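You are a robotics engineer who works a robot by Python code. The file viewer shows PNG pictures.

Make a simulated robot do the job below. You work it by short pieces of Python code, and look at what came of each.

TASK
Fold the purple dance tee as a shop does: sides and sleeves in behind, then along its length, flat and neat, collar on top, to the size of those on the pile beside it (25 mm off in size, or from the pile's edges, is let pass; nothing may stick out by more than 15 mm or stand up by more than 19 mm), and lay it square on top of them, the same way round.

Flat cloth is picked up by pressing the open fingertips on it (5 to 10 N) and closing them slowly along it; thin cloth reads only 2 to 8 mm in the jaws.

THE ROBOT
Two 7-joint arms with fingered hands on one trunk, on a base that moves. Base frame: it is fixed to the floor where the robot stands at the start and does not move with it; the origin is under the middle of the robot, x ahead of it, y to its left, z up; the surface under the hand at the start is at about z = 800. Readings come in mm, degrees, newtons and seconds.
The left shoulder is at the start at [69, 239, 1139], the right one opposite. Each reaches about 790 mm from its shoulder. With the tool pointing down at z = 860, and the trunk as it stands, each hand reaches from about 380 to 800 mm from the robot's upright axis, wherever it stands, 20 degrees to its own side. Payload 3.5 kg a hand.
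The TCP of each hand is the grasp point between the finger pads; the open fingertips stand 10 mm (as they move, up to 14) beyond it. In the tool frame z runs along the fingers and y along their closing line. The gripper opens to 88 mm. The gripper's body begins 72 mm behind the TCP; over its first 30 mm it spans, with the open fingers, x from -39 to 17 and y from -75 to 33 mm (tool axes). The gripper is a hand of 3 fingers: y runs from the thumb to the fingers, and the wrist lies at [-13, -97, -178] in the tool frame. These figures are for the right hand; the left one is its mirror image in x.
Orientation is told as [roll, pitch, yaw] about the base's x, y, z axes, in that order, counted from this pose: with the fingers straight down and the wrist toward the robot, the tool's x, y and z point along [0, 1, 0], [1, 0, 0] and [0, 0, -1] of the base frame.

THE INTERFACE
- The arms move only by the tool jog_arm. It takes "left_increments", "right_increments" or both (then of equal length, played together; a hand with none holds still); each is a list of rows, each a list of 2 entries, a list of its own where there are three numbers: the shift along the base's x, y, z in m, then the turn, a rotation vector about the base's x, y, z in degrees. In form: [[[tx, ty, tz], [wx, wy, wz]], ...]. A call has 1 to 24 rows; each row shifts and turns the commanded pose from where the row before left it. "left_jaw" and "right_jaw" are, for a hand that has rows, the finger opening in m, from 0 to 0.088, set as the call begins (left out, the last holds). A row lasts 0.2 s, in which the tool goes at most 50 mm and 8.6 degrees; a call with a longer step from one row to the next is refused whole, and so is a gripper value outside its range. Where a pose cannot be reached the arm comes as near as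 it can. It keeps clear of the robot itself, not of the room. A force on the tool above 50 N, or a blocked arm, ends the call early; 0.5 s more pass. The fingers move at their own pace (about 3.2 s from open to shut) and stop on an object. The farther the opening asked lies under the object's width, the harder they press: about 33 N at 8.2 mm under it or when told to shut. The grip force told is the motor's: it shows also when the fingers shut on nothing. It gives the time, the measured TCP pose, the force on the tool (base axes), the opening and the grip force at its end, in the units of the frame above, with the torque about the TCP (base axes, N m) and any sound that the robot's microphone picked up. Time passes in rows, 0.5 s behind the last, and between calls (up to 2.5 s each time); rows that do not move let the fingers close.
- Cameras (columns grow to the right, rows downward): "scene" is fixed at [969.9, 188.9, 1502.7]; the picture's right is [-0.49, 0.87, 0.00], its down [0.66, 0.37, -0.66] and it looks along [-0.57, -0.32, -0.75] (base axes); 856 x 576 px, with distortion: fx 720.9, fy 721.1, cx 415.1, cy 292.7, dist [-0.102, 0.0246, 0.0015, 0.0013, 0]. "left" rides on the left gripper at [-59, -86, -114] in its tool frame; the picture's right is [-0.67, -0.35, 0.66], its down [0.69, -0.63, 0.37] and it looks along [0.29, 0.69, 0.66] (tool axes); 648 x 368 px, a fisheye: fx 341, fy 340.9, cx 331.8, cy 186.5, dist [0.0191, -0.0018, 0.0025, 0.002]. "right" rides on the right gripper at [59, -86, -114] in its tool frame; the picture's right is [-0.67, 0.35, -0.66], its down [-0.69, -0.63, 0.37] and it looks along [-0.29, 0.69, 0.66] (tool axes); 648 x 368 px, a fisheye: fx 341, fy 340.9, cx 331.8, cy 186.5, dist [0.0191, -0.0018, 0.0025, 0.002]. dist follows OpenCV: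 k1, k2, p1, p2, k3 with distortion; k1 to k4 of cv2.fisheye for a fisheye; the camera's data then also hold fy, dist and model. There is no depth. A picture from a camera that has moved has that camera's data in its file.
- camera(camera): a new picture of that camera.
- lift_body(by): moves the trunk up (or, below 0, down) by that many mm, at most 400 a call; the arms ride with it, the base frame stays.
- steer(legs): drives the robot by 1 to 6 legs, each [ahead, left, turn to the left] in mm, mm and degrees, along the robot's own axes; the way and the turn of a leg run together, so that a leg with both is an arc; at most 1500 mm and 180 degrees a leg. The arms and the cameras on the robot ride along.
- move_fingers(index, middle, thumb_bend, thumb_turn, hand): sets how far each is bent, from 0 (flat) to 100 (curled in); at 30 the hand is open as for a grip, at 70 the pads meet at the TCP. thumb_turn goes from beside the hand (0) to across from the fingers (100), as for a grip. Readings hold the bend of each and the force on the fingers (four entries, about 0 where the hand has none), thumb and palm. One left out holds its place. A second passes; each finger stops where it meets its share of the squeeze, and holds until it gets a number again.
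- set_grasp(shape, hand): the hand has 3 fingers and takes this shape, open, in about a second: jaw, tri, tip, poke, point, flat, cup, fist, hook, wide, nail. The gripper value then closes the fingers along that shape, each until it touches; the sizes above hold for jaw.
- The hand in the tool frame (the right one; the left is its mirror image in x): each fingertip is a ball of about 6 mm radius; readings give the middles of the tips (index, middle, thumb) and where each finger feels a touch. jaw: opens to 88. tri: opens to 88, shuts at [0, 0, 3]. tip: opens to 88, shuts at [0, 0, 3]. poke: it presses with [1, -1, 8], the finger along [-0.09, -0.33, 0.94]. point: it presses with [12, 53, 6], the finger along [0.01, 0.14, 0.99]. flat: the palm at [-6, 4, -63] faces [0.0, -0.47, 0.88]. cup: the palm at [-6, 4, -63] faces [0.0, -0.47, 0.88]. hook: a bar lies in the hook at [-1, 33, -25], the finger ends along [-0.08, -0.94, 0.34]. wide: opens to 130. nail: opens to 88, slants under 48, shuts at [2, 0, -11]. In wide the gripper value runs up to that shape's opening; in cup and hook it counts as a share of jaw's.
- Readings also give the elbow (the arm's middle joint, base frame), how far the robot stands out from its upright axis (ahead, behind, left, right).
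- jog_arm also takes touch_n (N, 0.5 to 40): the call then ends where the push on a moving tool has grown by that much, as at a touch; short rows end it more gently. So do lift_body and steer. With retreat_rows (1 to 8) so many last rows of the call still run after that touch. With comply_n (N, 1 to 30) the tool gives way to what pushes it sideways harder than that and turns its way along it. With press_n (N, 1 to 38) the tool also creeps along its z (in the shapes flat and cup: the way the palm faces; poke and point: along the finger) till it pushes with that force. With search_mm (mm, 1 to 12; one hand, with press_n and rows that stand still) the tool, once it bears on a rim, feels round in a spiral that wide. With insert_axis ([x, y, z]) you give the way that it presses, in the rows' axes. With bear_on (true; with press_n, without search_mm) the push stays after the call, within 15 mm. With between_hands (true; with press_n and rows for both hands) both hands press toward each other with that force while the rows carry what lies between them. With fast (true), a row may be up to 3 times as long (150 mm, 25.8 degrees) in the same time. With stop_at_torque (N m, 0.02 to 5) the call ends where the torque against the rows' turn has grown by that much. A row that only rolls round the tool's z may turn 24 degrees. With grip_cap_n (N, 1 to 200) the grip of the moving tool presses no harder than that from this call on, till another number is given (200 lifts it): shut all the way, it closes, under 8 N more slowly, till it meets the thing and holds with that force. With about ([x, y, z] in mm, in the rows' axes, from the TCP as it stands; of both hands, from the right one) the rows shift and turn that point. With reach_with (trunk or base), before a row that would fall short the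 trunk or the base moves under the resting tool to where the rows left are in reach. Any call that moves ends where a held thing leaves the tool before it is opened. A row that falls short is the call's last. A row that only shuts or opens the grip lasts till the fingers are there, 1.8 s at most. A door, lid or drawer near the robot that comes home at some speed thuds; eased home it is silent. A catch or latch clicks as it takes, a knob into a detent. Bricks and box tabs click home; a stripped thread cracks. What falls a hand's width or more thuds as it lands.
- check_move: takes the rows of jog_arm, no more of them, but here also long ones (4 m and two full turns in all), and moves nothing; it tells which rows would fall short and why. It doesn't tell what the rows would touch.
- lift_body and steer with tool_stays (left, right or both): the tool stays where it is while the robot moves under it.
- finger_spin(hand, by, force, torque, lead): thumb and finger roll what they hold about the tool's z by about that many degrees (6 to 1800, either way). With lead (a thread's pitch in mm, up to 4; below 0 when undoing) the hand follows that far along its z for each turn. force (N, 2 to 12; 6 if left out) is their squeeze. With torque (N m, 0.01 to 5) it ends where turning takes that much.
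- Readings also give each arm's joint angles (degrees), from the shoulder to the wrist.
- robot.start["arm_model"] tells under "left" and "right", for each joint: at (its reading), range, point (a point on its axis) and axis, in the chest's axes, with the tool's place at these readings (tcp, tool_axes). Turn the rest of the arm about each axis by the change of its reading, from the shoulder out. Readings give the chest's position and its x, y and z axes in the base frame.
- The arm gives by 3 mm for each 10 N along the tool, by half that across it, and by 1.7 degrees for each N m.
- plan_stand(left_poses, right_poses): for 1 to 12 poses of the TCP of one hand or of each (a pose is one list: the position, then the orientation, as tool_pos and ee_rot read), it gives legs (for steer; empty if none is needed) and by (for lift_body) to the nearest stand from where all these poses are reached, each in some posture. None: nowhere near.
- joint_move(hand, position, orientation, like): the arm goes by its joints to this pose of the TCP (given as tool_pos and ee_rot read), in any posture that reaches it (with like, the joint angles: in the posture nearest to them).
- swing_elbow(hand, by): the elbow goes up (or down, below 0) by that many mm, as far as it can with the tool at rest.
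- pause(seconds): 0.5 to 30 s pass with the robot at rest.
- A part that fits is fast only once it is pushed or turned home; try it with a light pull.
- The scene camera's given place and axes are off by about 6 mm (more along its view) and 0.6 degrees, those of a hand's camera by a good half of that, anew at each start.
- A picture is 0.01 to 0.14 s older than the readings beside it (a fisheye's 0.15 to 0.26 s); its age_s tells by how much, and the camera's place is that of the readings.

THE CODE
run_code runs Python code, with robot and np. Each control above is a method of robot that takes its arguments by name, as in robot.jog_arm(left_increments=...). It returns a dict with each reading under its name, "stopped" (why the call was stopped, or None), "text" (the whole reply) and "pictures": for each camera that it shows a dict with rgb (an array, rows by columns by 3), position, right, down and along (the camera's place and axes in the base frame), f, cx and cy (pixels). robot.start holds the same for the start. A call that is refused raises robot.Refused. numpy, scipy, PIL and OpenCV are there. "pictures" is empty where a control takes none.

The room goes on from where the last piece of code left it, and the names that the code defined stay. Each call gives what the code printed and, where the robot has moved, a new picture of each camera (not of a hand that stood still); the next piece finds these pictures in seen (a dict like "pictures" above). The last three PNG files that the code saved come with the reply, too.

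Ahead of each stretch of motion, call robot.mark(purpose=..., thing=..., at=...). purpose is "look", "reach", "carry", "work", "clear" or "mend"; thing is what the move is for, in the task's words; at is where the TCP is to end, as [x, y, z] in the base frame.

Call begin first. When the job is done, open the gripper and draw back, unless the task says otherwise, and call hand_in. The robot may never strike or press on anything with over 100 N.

Request:
begin()

```text
The code runs in /workdir/runs/start0.
t: 0.0
left_tool_pos: [504.0, 244.8, 994.7]
left_ee_rot: [0.1, 0.1, 0.1]
left_contact_force: [0.0, 0.0, 0.0]
left_ft_torque: [0.0, 0.0, 0.0]
left_finger_gap: 87.8
left_finger_force: 0.1
left_shape: jaw
left_bend: [30.0, 30.0, 30.0, 97.0]
left_finger forces: [0.0, 0.0, 0.0, 0.0, 0.0, 0.1]
left_fingertips: [[-5.3, 49.7, 2.0], [8.8, 49.9, 3.0], [0.0, -50.6, 0.8]]
left_joint angles: [44.0, 26.0, 3.0, 121.1, 94.7, -160.8, 92.2]
left_elbow: [268.0, 341.0, 936.0]
right_tool_pos: [520.0, -178.3, 1094.3]
right_ee_rot: [0.0, 0.0, 0.0]
right_contact_force: [0.0, 0.0, 0.0]
right_ft_torque: [0.0, 0.0, 0.0]
right_finger_gap: 87.5
right_finger_force: 0.0
right_shape: jaw
right_bend: [30.0, 30.0, 30.0, 97.0]
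right_finger forces: [0.0, 0.1, 0.1, 0.0, 0.1, 0.0]
right_fingertips: [[4.8, 49.6, 2.8], [-9.1, 49.9, 3.4], [0.1, -50.3, 1.1]]
right_joint angles: [114.4, 73.8, -86.3, 114.7, -125.7, 84.7, -134.6]
right_elbow: [268.0, -434.0, 1279.0]
trunk travel left (down, up): [-218.0, 236.0]
robot x, y, heading: [-0.7, 0.3, -0.1]
stands out: [580.0, 230.0, 410.0, 500.0]
chest position: [16.5, -0.1, 1141.5]
chest axes: [[0.9887, 0.0, -0.1496], [0.0, 1.0, 0.0001], [0.1496, -0.0001, 0.9887]]
at 0 s; pictures: scene, right, left
```

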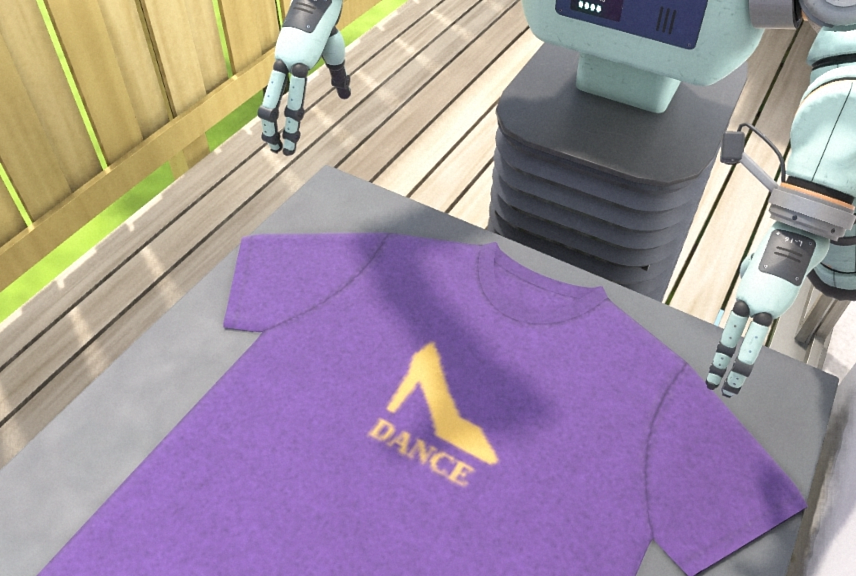

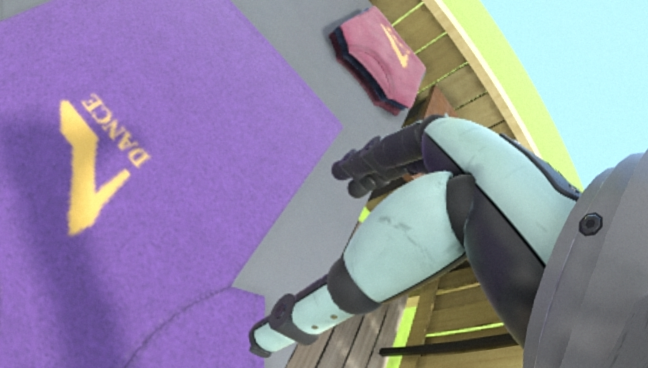

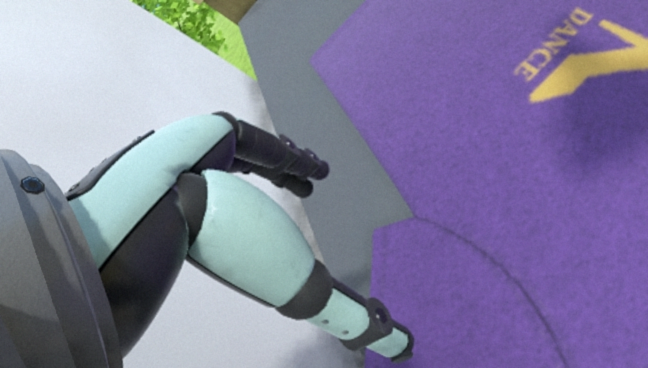

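```python
import cv2, json
from PIL import Image
print(robot.start.keys())
P=robot.start['pictures']
for k,v in P.items():
    print(k,{a:(b if a!='rgb' else b.shape) for a,b in v.items()})
print(json.dumps(robot.start['arm_model'],default=lambda o:np.array(o).tolist()))
print(robot.start['text'])
```

```text
dict_keys(['stopped', 'text', 't', 'left_tool_pos', 'left_ee_rot', 'left_contact_force', 'left_ft_torque', 'left_finger_gap', 'left_finger_force', 'left_shape', 'left_bend', 'left_finger forces', 'left_fingertips', 'left_joint angles', 'left_elbow', 'right_tool_pos', 'right_ee_rot', 'right_contact_force', 'right_ft_torque', 'right_finger_gap', 'right_finger_force', 'right_shape', 'right_bend', 'right_finger forces', 'right_fingertips', 'right_joint angles', 'right_elbow', 'trunk travel left (down, up)', 'robot x, y, heading', 'stands out', 'chest position', 'chest axes', 'pictures', 'arm_model'])
scene {'position': array([ 969.9,  188.9, 1502.7]), 'right': array([-0.4891,  0.8722,  0.    ]), 'down': array([ 0.6571,  0.3684, -0.6576]), 'along': array([-0.5736, -0.3216, -0.7534]), 'f': 720.9, 'cx': 415.1, 'cy': 292.7, 'fy': 721.1, 'dist': array([-0.102 ,  0.0246,  0.0015,  0.0013,  0.    ]), 'model': 'radial', 'age_s': 0.089, 'rgb': (576, 856, 3)}
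right {'position': array([ 434.6, -118.8, 1208.1]), 'right': array([ 0.3483, -0.6718,  0.6538]), 'down': array([-0.6301, -0.6842, -0.3673]), 'along': array([ 0.694 , -0.284 , -0.6616]), 'f': 341.0, 'cx': 331.8, 'cy': 186.5, 'fy': 340.9, 'dist': array([ 0.0191, -0.0018,  0.0025,  0.002 ]), 'model': 'fisheye', 'age_s': 0.179, 'rgb': (368, 648, 3)}
left {'position': array([ 418.1,  185.2, 1108.3]), 'right': array([-0.3485, -0.6677, -0.6579]), 'down': array([-0.6314,  0.6859, -0.3618]), 'along': array([ 0.6928,  0.2893, -0.6605]), 'f': 341.0, 'cx': 331.8, 'cy': 186.5, 'fy': 340.9, 'dist': array([ 0.0191, -0.0018,  0.0025,  0.002 ]), 'model': 'fisheye', 'age_s': 0.206, 'rgb': (368, 648, 3)}
{"left": {"at": [43.96, 25.97, 3.03, 121.1, 94.75, -160.78, 92.22], "range": [[-66.0, 170.0], [-23.0, 147.0], [-147.0, 147.0], [2.0, 144.0], [-164.0, 164.0], [-164.0, 164.0], [-172.0, 172.0]], "point": [[38.1, 173.1, 0.3], [51.9, 238.8, 5.6], [114.0, 271.0, -51.6], [279.4, 341.5, -165.3], [330.3, 318.9, -87.3], [379.9, 257.1, 90.3], [419.1, 257.2, 51.8]], "axis": [[0.0005, -0.9554, -0.2955], [0.7188, -0.2051, 0.6643], [-0.687, -0.3561, 0.6334], [0.1445, -0.9212, -0.3611], [-0.2549, 0.318, -0.9132], [-0.9629, 0.0318, -0.2678], [-0.7142, -0.0024, 0.7]], "slides": [false, false, false, false, false, false, false], "tcp": [502.2, 244.9, -71.2], "tool_axes": [[-0.0021, 1.0, 0.0013], [0.9888, 0.0019, 0.1491], [0.1491, 0.0016, -0.9888]]}, "right": {"at": [114.38, 73.84, -86.33, 114.71, -125.68, 84.68, -134.58], "range": [[-66.0, 170.0], [-23.0, 147.0], [-147.0, 147.0], [2.0, 144.0], [-164.0, 164.0], [-164.0, 164.0], [-172.0, 172.0]], "point": [[38.1, -173.0, 0.3], [56.2, -232.0, 27.2], [101.4, -298.1, 69.2], [227.9, -433.6, 173.5], [291.6, -363.6, 189.2], [380.4, -190.7, 191.0], [419.7, -190.7, 152.5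]], "axis": [[-0.0005, -0.9553, 0.2956], [0.4142, -0.2692, -0.8695], [0.4999, -0.731, 0.4645], [-0.462, 0.2286, 0.8569], [0.4566, 0.8896, 0.0089], [-0.0731, 0.6076, -0.7909], [0.7151, -0.0007, -0.699]], "slides": [false, false, false, false, false, false, false], "tcp": [502.9, -178.1, 29.7], "tool_axes": [[0.0007, 1.0, -0.0003], [0.9886, -0.0007, 0.1504], [0.1504, -0.0004, -0.9886]]}}
t: 0.0
left_tool_pos: [504.0, 244.8, 994.7]
left_ee_rot: [0.1, 0.1, 0.1]
left_contact_force: [0.0, 0.0, 0.0]
left_ft_torque: [0.0, 0.0, 0.0]
left_finger_gap: 87.8
left_finger_force: 0.1
left_shape: jaw
left_bend: [30.0, 30.0, 30.0, 97.0]
left_finger forces: [0.0, 0.0, 0.0, 0.0, 0.0, 0.1]
left_fingertips: [[-5.3, 49.7, 2.0], [8.8, 49.9, 3.0], [0.0, -50.6, 0.8]]
left_joint angles: [44.0, 26.0, 3.0, 121.1, 94.7, -160.8, 92.2]
left_elbow: [268.0, 341.0, 936.0]
right_tool_pos: [520.0, -178.3, 1094.3]
right_ee_rot: [0.0, 0.0, 0.0]
right_contact_force: [0.0, 0.0, 0.0]
right_ft_torque: [0.0, 0.0, 0.0]
right_finger_gap: 87.5
right_finger_force: 0.0
right_shape: jaw
right_bend: [30.0, 30.0, 30.0, 97.0]
right_finger forces: [0.0, 0.1, 0.1, 0.0, 0.1, 0.0]
right_fingertips: [[4.8, 49.6, 2.8], [-9.1, 49.9, 3.4], [0.1, -50.3, 1.1]]
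right_joint angles: [114.4, 73.8, -86.3, 114.7, -125.7, 84.7, -134.6]
right_elbow: [268.0, -434.0, 1279.0]
trunk travel left (down, up): [-218.0, 236.0]
robot x, y, heading: [-0.7, 0.3, -0.1]
stands out: [580.0, 230.0, 410.0, 500.0]
chest position: [16.5, -0.1, 1141.5]
chest axes: [[0.9887, 0.0, -0.1496], [0.0, 1.0, 0.0001], [0.1496, -0.0001, 0.9887]]
at 0 s; pictures: none, as the robot has not moved
```

```python
def proj(c,pts):
    pts=np.asarray(pts,float); d=pts-c['position']
    x=d@c['right']; y=d@c['down']; z=d@c['along']
    k=c['dist']
    if c['model']=='fisheye':
        r=np.hypot(x,y); th=np.arctan2(r,z)
        thd=th*(1+k[0]*th**2+k[1]*th**4+k[2]*th**6+k[3]*th**8)
        s=thd/np.maximum(r,1e-9)
        u=c['f']*x*s+c['cx']; v=c['fy']*y*s+c['cy']; ok=th<1.45
    else:
        ok=z>1; z=np.where(ok,z,1); a=x/z;b=y/z; r2=a*a+b*b
        ok=ok&(r2<1.0)
        g=1+k[0]*r2+k[1]*r2**2+k[4]*r2**3
        u=c['f']*(a*g+2*k[2]*a*b+k[3]*(r2+2*a*a))+c['cx']
        v=c['fy']*(b*g+k[2]*(r2+2*b*b)+2*k[3]*a*b)+c['cy']
    return np.where(ok,u,-1e4),np.where(ok,v,-1e4)
def ray(c,u,v):
    K=np.array([[c['f'],0,c['cx']],[0,c['fy'],c['cy']],[0,0,1]])
    p=np.array([[[u,v]]],float)
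    if c['model']=='fisheye':
        a=(u-c['cx'])/c['f']; b=(v-c['cy'])/c['fy']; thd=np.hypot(a,b); th=thd;k=c['dist']
        for i in range(30): th=thd/(1+k[0]*th**2+k[1]*th**4+k[2]*th**6+k[3]*th**8)
        d=np.sin(th)*(a*c['right']+b*c['down'])/max(thd,1e-9)+np.cos(th)*c['along']
    else:
        a,b=cv2.undistortPoints(p,K,np.array(c['dist']))[0,0]
        d=a*c['right']+b*c['down']+c['along']
    return d/np.linalg.norm(d)
def hit(c,u,v,z=800):
    d=ray(c,u,v); t=(z-c['position'][2])/d[2]
    return np.round(c['position']+t*d,1)
def tri(obs):
    A=np.zeros((3,3));b=np.zeros(3)
    for c,u,v in obs:
        d=ray(c,u,v); M=np.eye(3)-np.outer(d,d); A+=M;b+=M@c['position']
    p=np.linalg.solve(A,b)
    res=[float(np.linalg.norm((np.eye(3)-np.outer(ray(c,u,v),ray(c,u,v)))@(p-c['position']))) for c,u,v in obs]
    return np.round(p,1),np.round(res,1)
def ortho(c,xr=(200,1400),yr=(-700,600),z=800,s=0.8,grid=100,name=None):
    # picture: up=+x, left=+y
    xs=xr[1]-np.arange(int((xr[1]-xr[0])*s))/s; ys=yr[1]-np.arange(int((yr[1]-yr[0])*s))/s
    X,Y=np.meshgrid(xs,ys,indexing='ij')
    u,v=proj(c,np.stack([X,Y,np.full_like(X,z)],-1))
    im=cv2.remap(np.ascontiguousarray(c['rgb']),u.astype('f4'),v.astype('f4'),cv2.INTER_CUBIC)
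    if grid:
        ov=im.copy()
        for x in range(int(np.ceil(xr[0]/grid))*grid,int(xr[1])+1,grid):
            r=int(round((xr[1]-x)*s)); cv2.line(ov,(0,r),(im.shape[1],r),(255,255,255),1)
        for y in range(int(np.ceil(yr[0]/grid))*grid,int(yr[1])+1,grid):
            r=int(round((yr[1]-y)*s)); cv2.line(ov,(r,0),(r,im.shape[0]),(255,255,255),1)
        im=cv2.addWeighted(im,0.7,ov,0.3,0)
        for x in range(int(np.ceil(xr[0]/grid))*grid,int(xr[1])+1,grid):
            r=int(round((xr[1]-x)*s)); cv2.putText(im,str(x),(2,r-2),0,0.4,(255,255,0),1)
        for y in range(int(np.ceil(yr[0]/grid))*grid,int(yr[1])+1,grid):
            r=int(round((yr[1]-y)*s)); cv2.putText(im,str(y),(r+2,12),0,0.4,(255,255,0),1)
    if name: Image.fromarray(im).save(name)
    return im
P0=P
for k in P: ortho(P[k],xr=(200,1500),yr=(-800,600),s=0.75,name=f'o_{k}.png')
```

```text
at 0 s; pictures: o_scene.png, o_right.png, o_left.png
```

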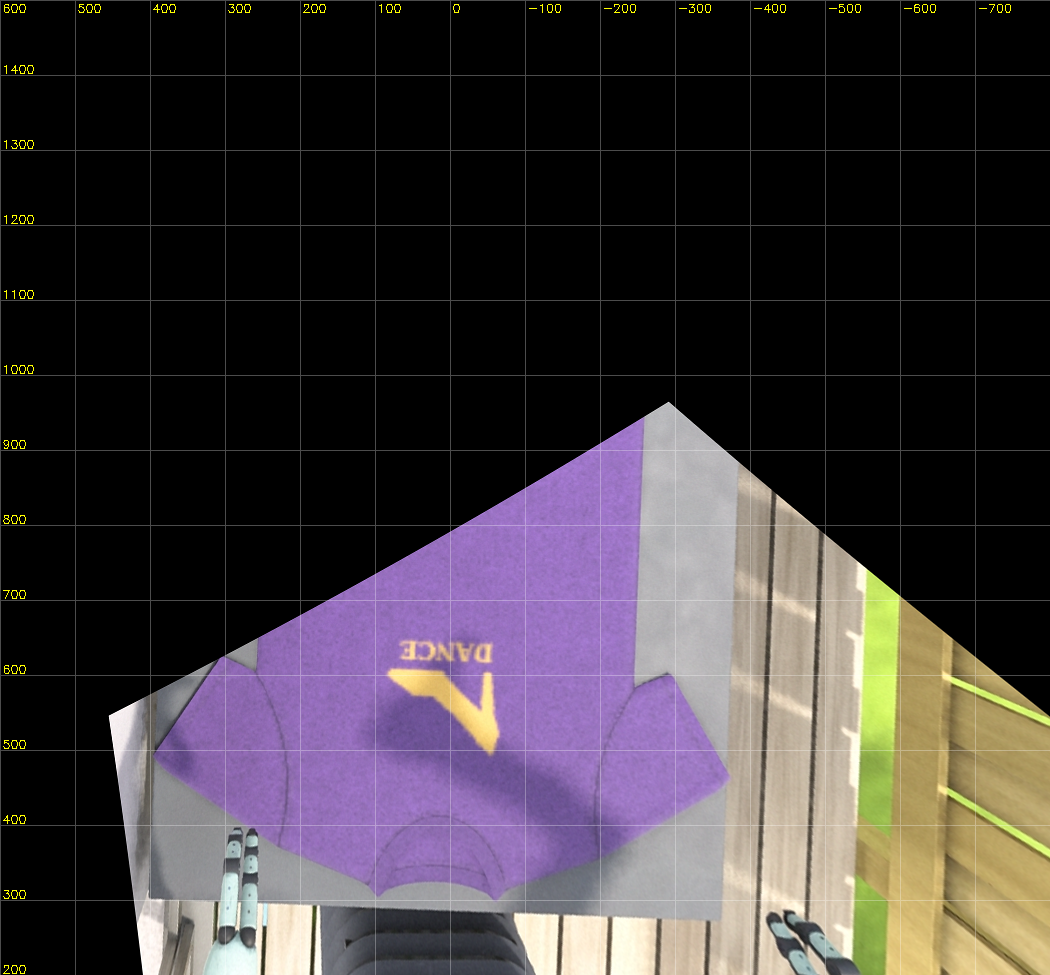

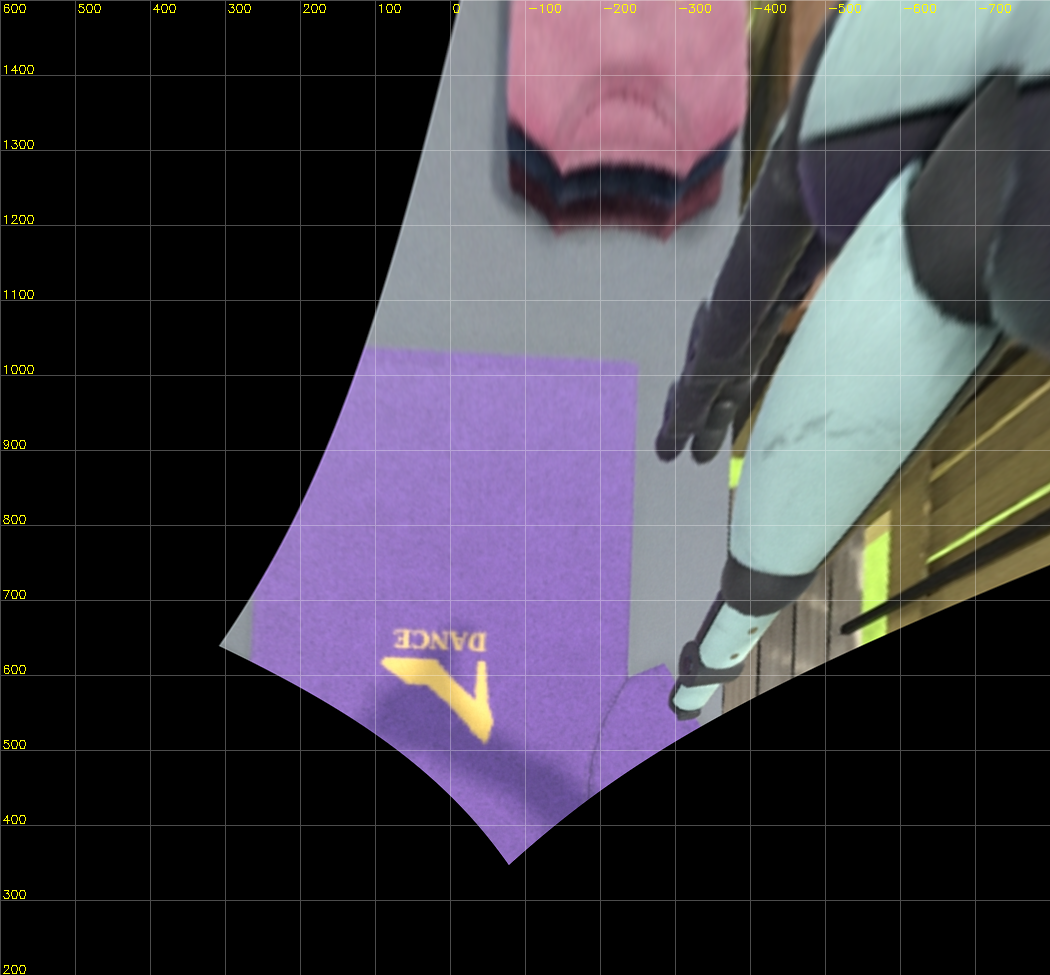

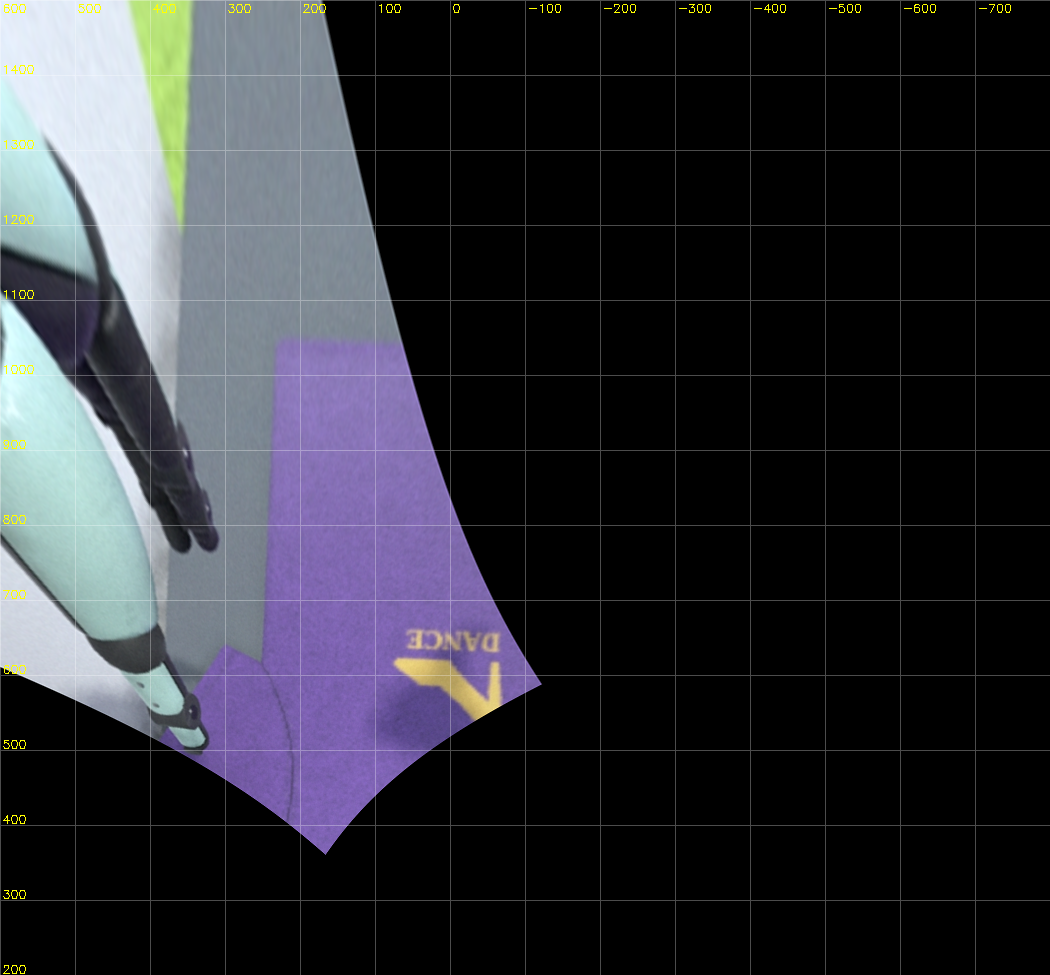

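```python
def crop(c,box,k,name):
    im=Image.fromarray(c['rgb']).crop(box); im=im.resize((im.width*k,im.height*k),Image.BICUBIC); im.save(name)
crop(P0['right'],(300,0,500,140),6,'a.png')
ortho(P0['scene'],xr=(-1200,1200),yr=(-1800,600),z=0,s=0.42,grid=200,name='b.png')
ortho(P0['right'],xr=(1050,1800),yr=(-550,100),z=835,s=1.2,grid=50,name='c.png')
```

```text
at 0 s; pictures: a.png, b.png, c.png
```

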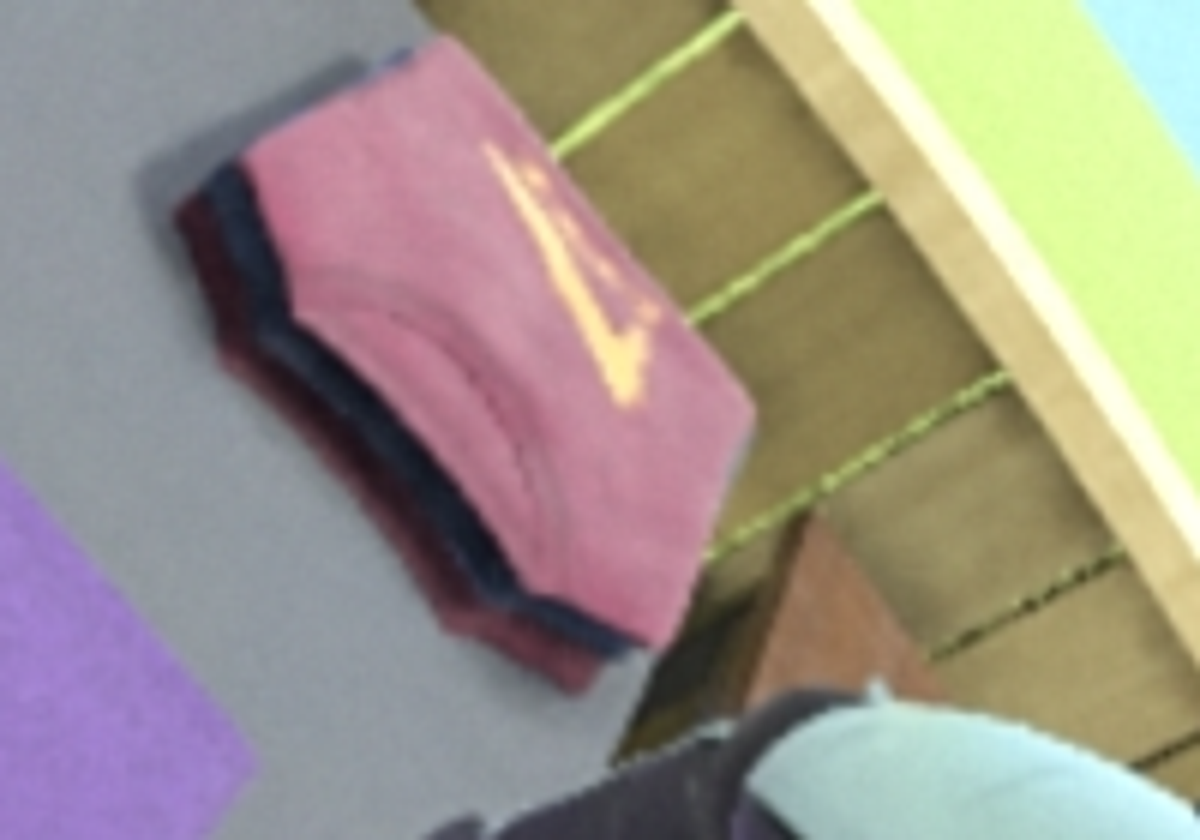

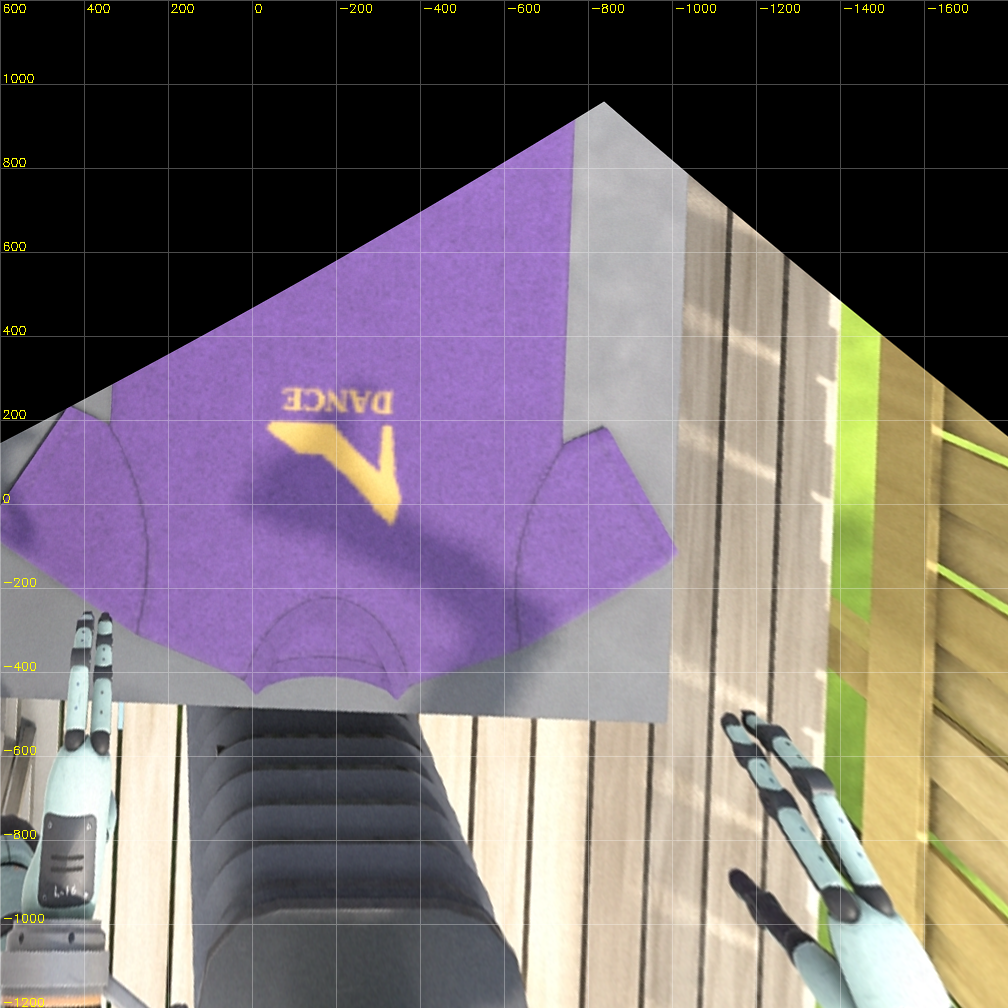

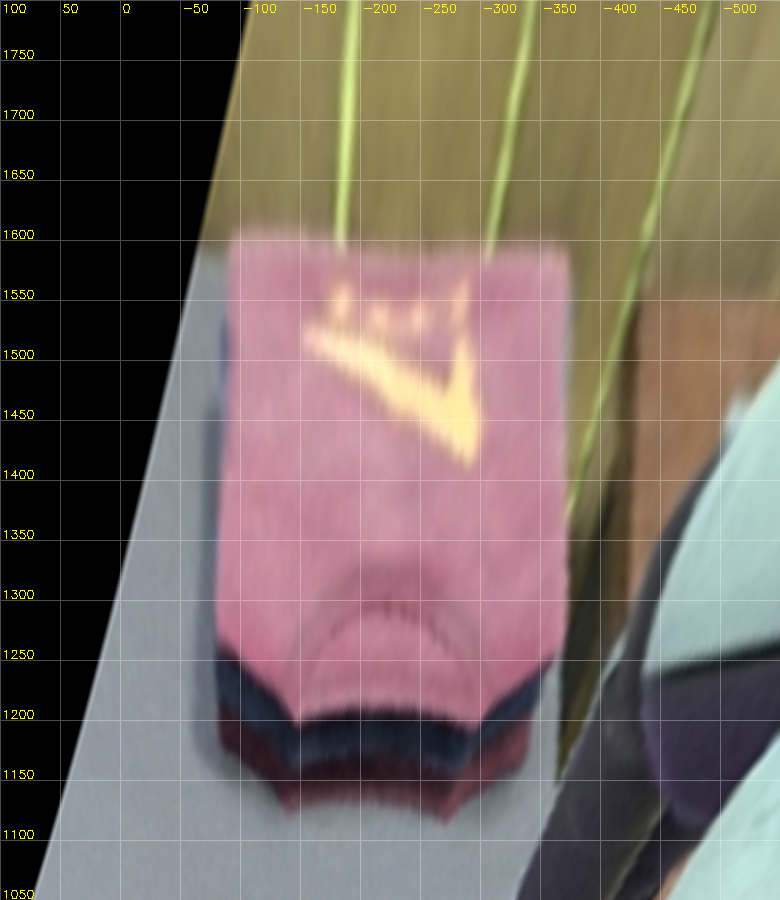

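```python
def zoom(c,box,k,name=None,step=20):
    im=Image.fromarray(c['rgb']).crop(box); im=np.array(im.resize((im.width*k,im.height*k),Image.BICUBIC))
    for u in range((box[0]//step+1)*step,box[2],step):
        x=int((u-box[0]+.5)*k); cv2.line(im,(x,0),(x,8),(255,255,255),1); cv2.putText(im,str(u),(x-12,20),0,0.4,(255,255,0),1)
    for v in range((box[1]//step+1)*step,box[3],step):
        y=int((v-box[1]+.5)*k); cv2.line(im,(0,y),(8,y),(255,255,255),1); cv2.putText(im,str(v),(10,y+4),0,0.4,(255,255,0),1)
    if name: Image.fromarray(im).save(name)
    return im
def ymask(im):
    im=im.astype(float); return np.clip(((im[...,0]+im[...,1])/2-im[...,2]+20)/80,0,1)
# centroid of the yellow print at trial heights
for z in (795,800,805,810,815,820):
    out=[]
    for k in P0:
        im=ortho(P0[k],xr=(625,680),yr=(-80,100),z=z,s=2,grid=0); 
        im=ortho(P0[k],xr=(555,680),yr=(-90,110),z=z,s=2,grid=0); m=ymask(im)*(im.sum(-1)>50)
        rows=np.where(m.max(1)>0.6)[0]; cols=np.where(m.max(0)>0.6)[0]
        out.append((k,680-rows[0]/2,110-cols[0]/2,110-cols[-1]/2))
    print(z,out)
zoom(P0['scene'],(200,140,660,360),3,'a.png')
zoom(P0['scene'],(620,280,856,576),4,'b.png')
```

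```text
795 [('scene', np.float64(643.0), np.float64(82.0), np.float64(-59.0)), ('right', np.float64(663.0), np.float64(93.5), np.float64(-51.5)), ('left', np.float64(663.0), np.float64(72.0), np.float64(-71.0))]
800 [('scene', np.float64(645.5), np.float64(83.0), np.float64(-57.5)), ('right', np.float64(660.0), np.float64(91.0), np.float64(-51.5)), ('left', np.float64(659.0), np.float64(74.0), np.float64(-67.0))]
805 [('scene', np.float64(647.5), np.float64(83.5), np.float64(-56.0)), ('right', np.float64(657.5), np.float64(88.5), np.float64(-52.0)), ('left', np.float64(655.0), np.float64(75.5), np.float64(-63.0))]
810 [('scene', np.float64(650.0), np.float64(84.5), np.float64(-54.0)), ('right', np.float64(654.5), np.float64(86.0), np.float64(-52.5)), ('left', np.float64(651.0), np.float64(77.5), np.float64(-59.0))]
815 [('scene', np.float64(652.5), np.float64(85.0), np.float64(-52.5)), ('right', np.float64(652.0), np.float64(83.0), np.float64(-53.0)), ('left', np.float64(647.5), np.float64(79.5), np.float64(-54.5))]
820 [('scene', np.float64(654.5), np.float64(86.0), np.float64(-51.5)), ('right', np.float64(649.0), np.float64(80.5), np.float64(-53.0)), ('left', np.float64(643.5), np.float64(81.0), np.float64(-50.0))]
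at 0 s; pictures: a.png, b.png
```

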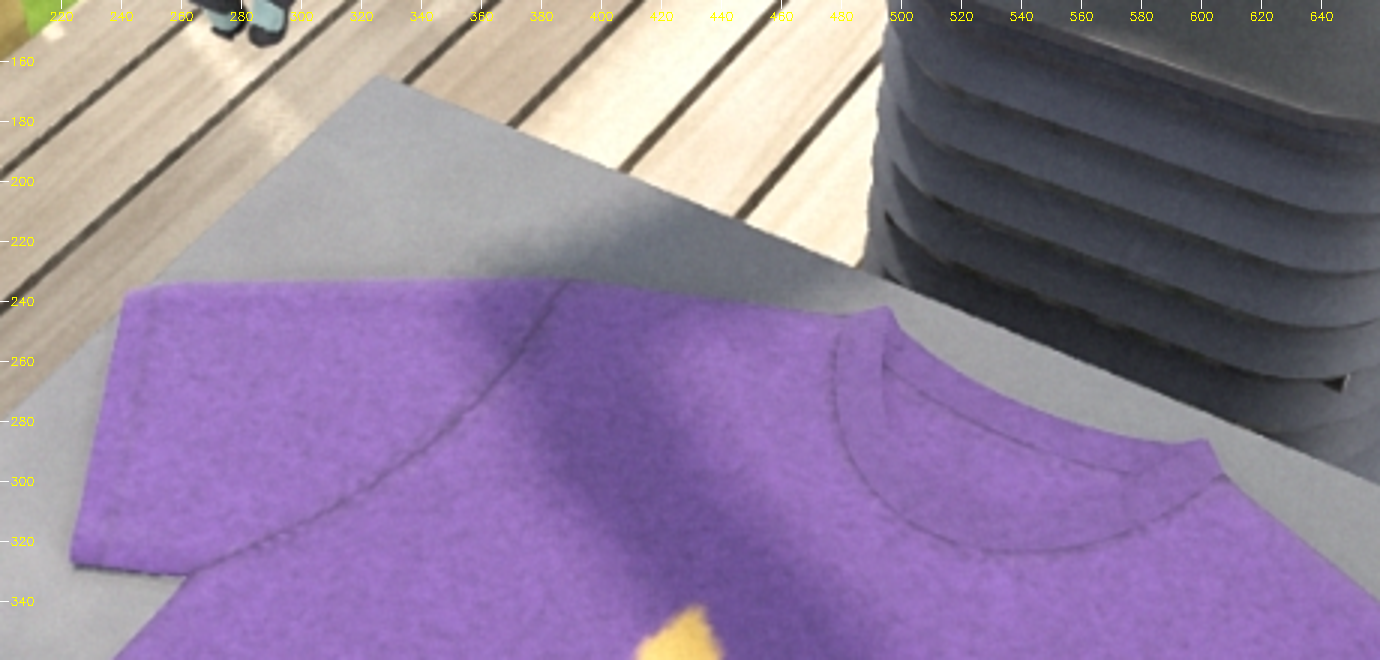

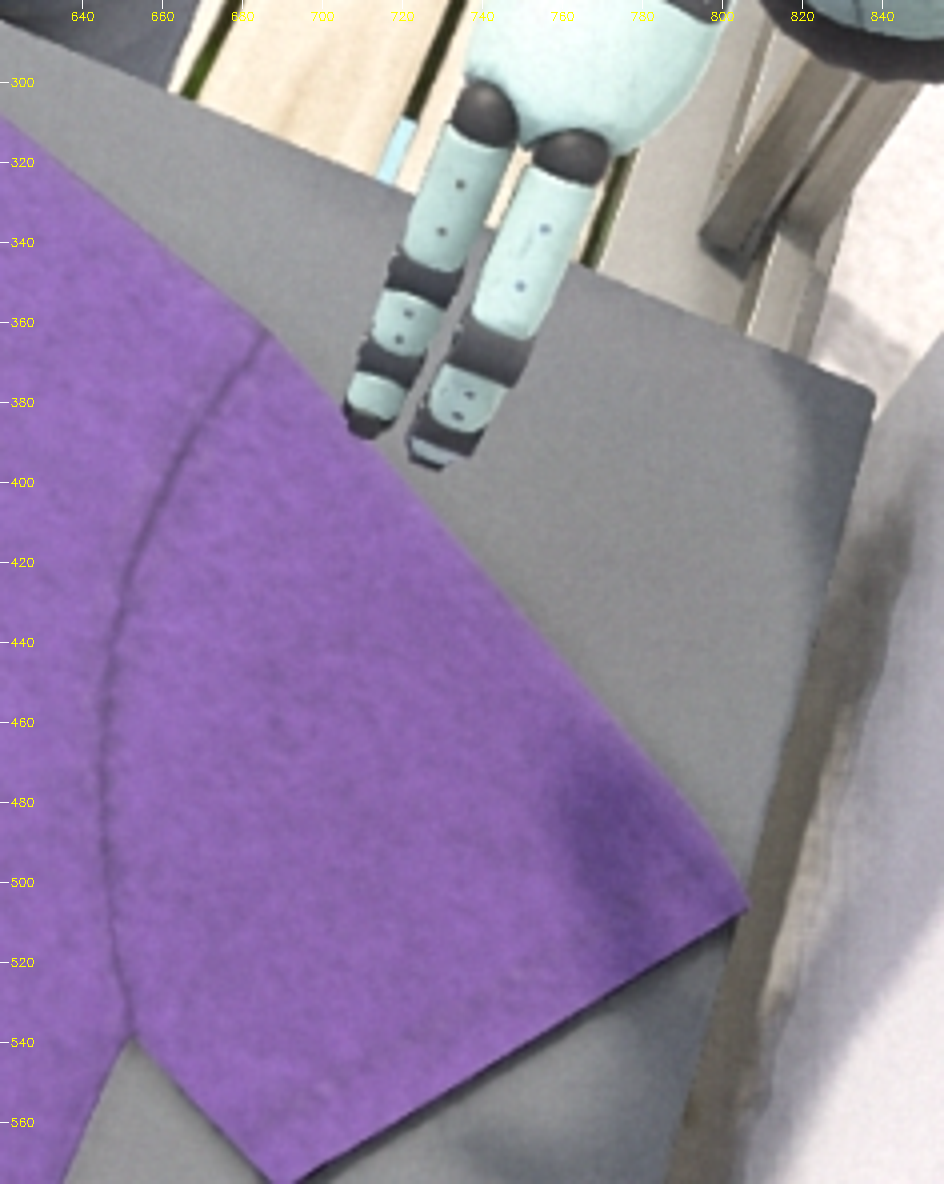

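```python
ZT=813
S=P0['scene']
kp=dict(collarR=(496,242),collarL=(602,287),neckR=(481,245),neckL=(608,298),shR=(390,233),shL=(685.5,361),slvR_top=(241,237),slvR_low=(223,327.5),pitR=(263,330.5),slvL_top=(806,506),pitL=(652,539),slvL_low=(692,577),sideR=(40,575),sideL=(635,575),tblR=(327,164.5),tblL=(838,378))
for k,v in kp.items(): print(k,hit(S,*v,z=ZT))
for k in ('right','left'): ortho(P0[k],xr=(450,1150),yr=(-450,450),z=ZT,s=1.3,grid=50,name=f'o_{k}.png')
ortho(S,xr=(250,1000),yr=(-450,450),z=ZT,s=1.3,grid=50,name='o_scene.png')
for poses in ([[370,-120,820,0,0,90],[370,-90,1080,0,0,90],[370,-330,830,0,-30,90]],):
    L=poses; R=[[p[0]+620]+p[1:] for p in poses]
    r=robot.plan_stand(left_poses=L,right_poses=R); print(r['text'])
```

```text
collarR [311.6 -54.5 813. ]
collarL [318.6  99.4 813. ]
neckR [326.8 -69.7 813. ]
neckL [332.7 112.4 813. ]
shR [ 366.9 -188.6  813. ]
shL [381.4 227.1 813. ]
slvR_top [ 473.1 -363.7  813. ]
slvR_low [ 609.6 -283.7  813. ]
pitR [ 588.9 -237.6  813. ]
slvL_top [502.3 391.8 813. ]
pitL [612.8 258.5 813. ]
slvL_low [631.4 305.1 813. ]
sideR [ 943.2 -246.9  813. ]
sideL [655.7 255.2 813. ]
tblR [ 285.4 -347.8  813. ]
tblL [316.  397.6 813. ]
legs: [[675.0, -600.0, 0.0], [0.0, 0.0, 60.0]]
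by: 0.0
at 0 s; pictures: scene, o_right.png, o_left.png, o_scene.png
```

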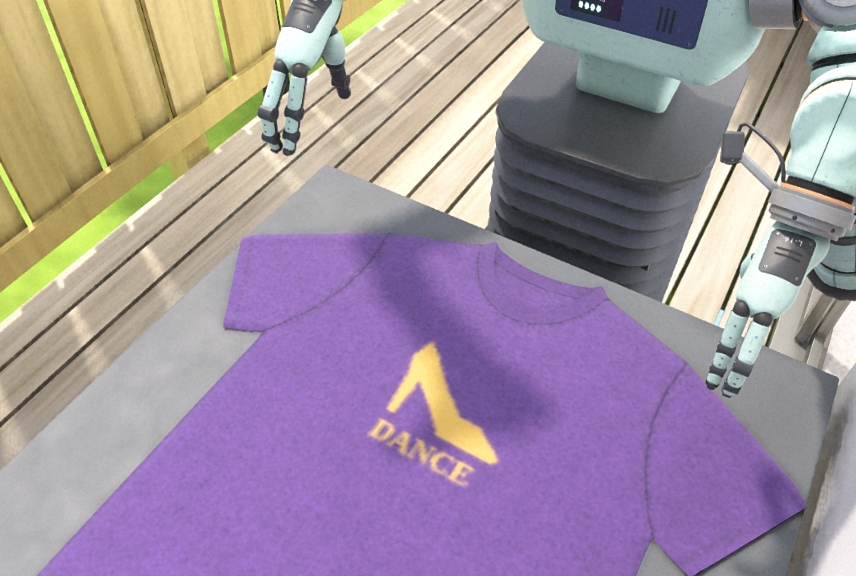

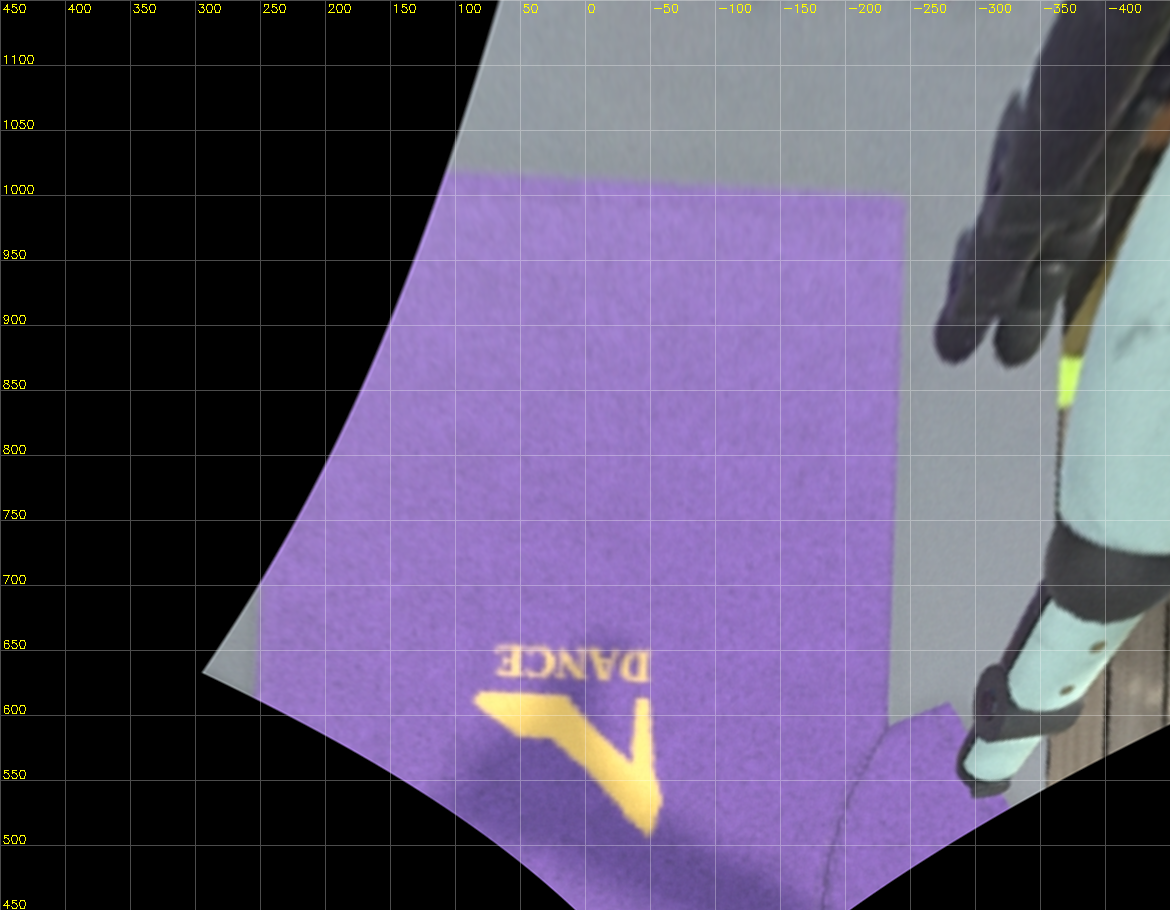

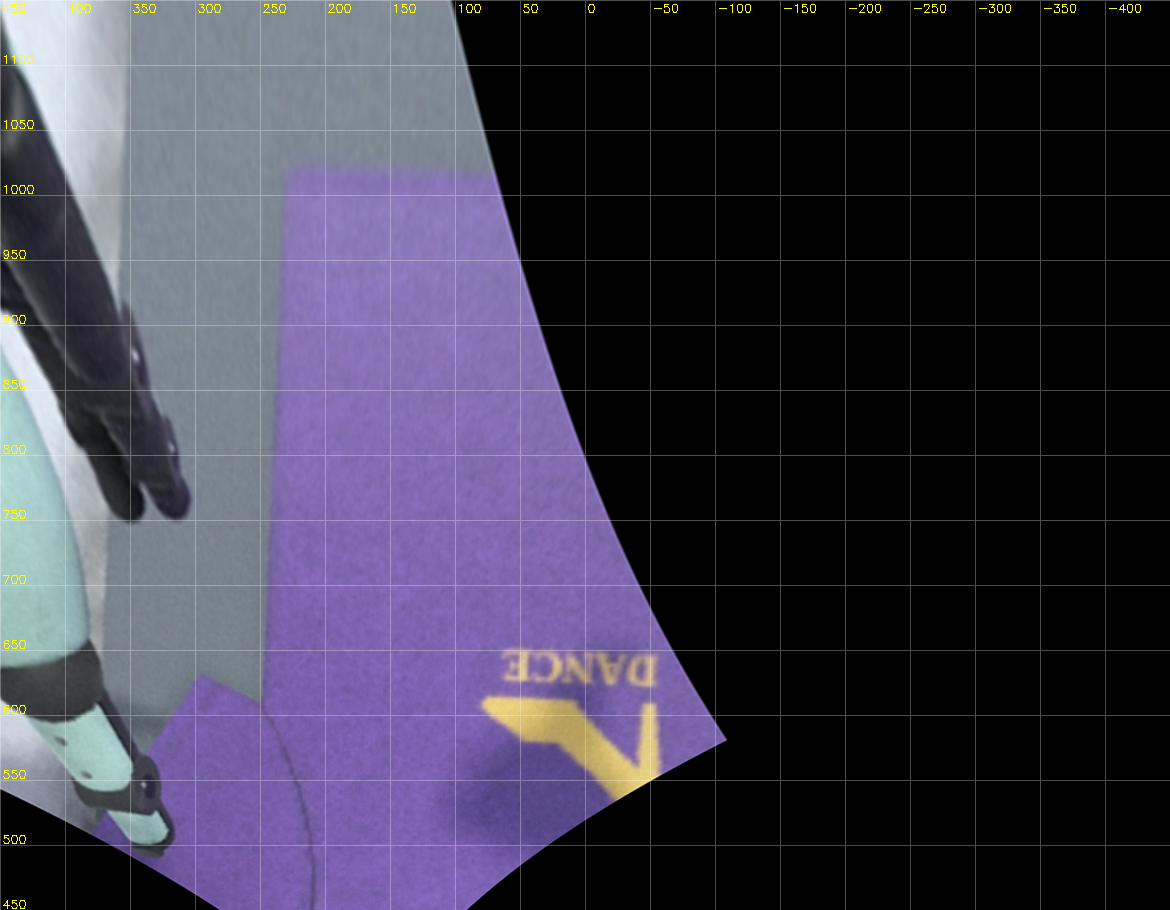

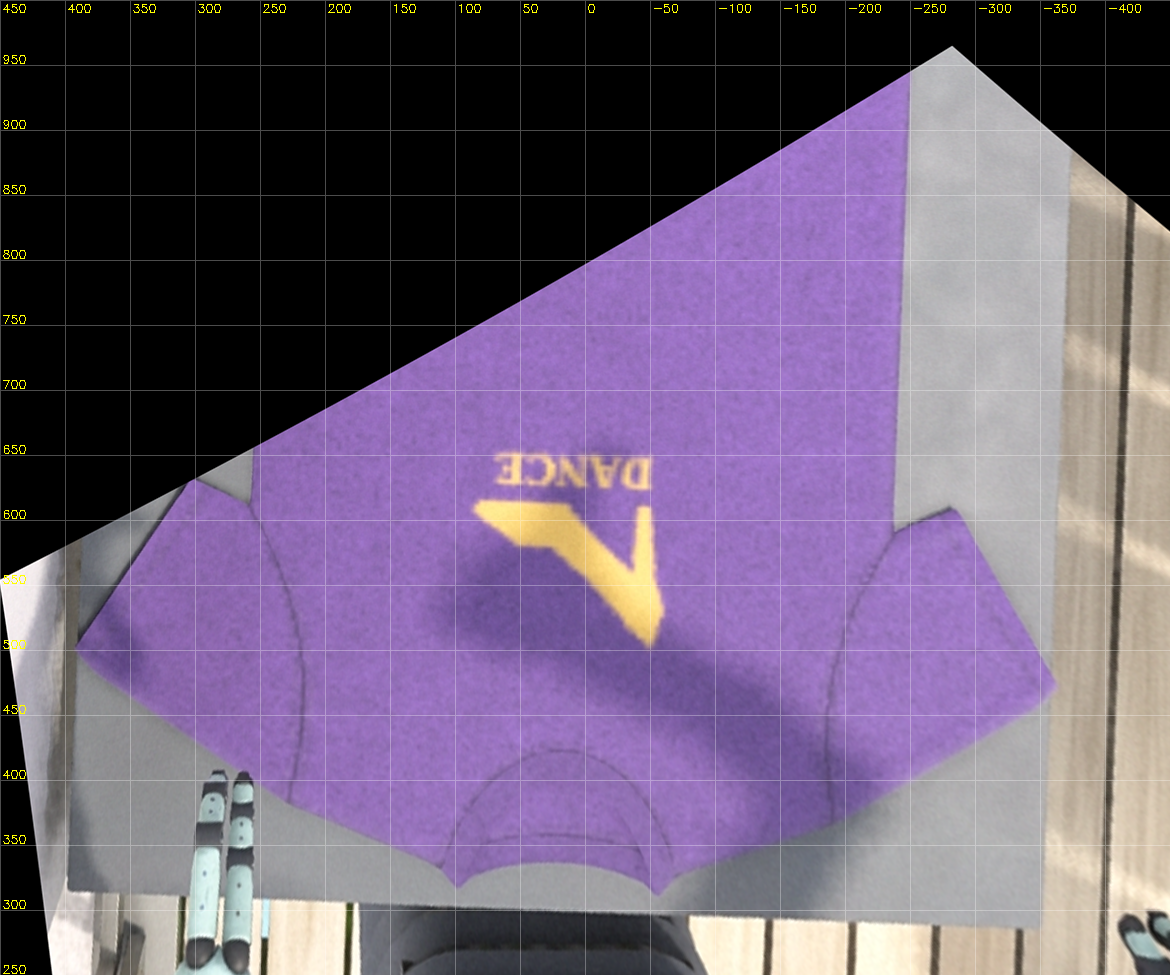

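```python
import time
from scipy.spatial.transform import Rotation as Rot
def Rz(a): return Rot.from_euler('z',a,degrees=True).as_matrix()
def moved(c,x,y,h):
    d=dict(c); R=Rz(h); d['position']=R@c['position']+[x,y,0]
    for k in ('right','down','along'): d[k]=R@c[k]
    return d
pile=np.array([[1190,-85,850],[1570,-95,850],[1560,-370,850],[1180,-355,850]])
tee=np.array([[1020,230,813],[1000,-246,813],[590,-237,813],[612,255,813]])
ims=[]
for wp in [(560,-800,25),(560,-800,35),(600,-790,45)]:
    row=[]
    for k in ('left','right'):
        c=moved(P0[k],*wp); im=P0[k]['rgb'].copy()//2
        for poly,col in ((pile,(255,0,0)),(tee,(0,255,0))):
            pts=np.concatenate([np.linspace(poly[i],poly[(i+1)%4],10) for i in range(4)])
            u,v=proj(c,pts); cv2.polylines(im,[np.stack([u,v],1).astype('i4')],True,col,2)
        row.append(im)
    ims.append(np.hstack(row))
Image.fromarray(np.vstack(ims)).save('a.png')
```

```text
at 0 s; pictures: a.png
```

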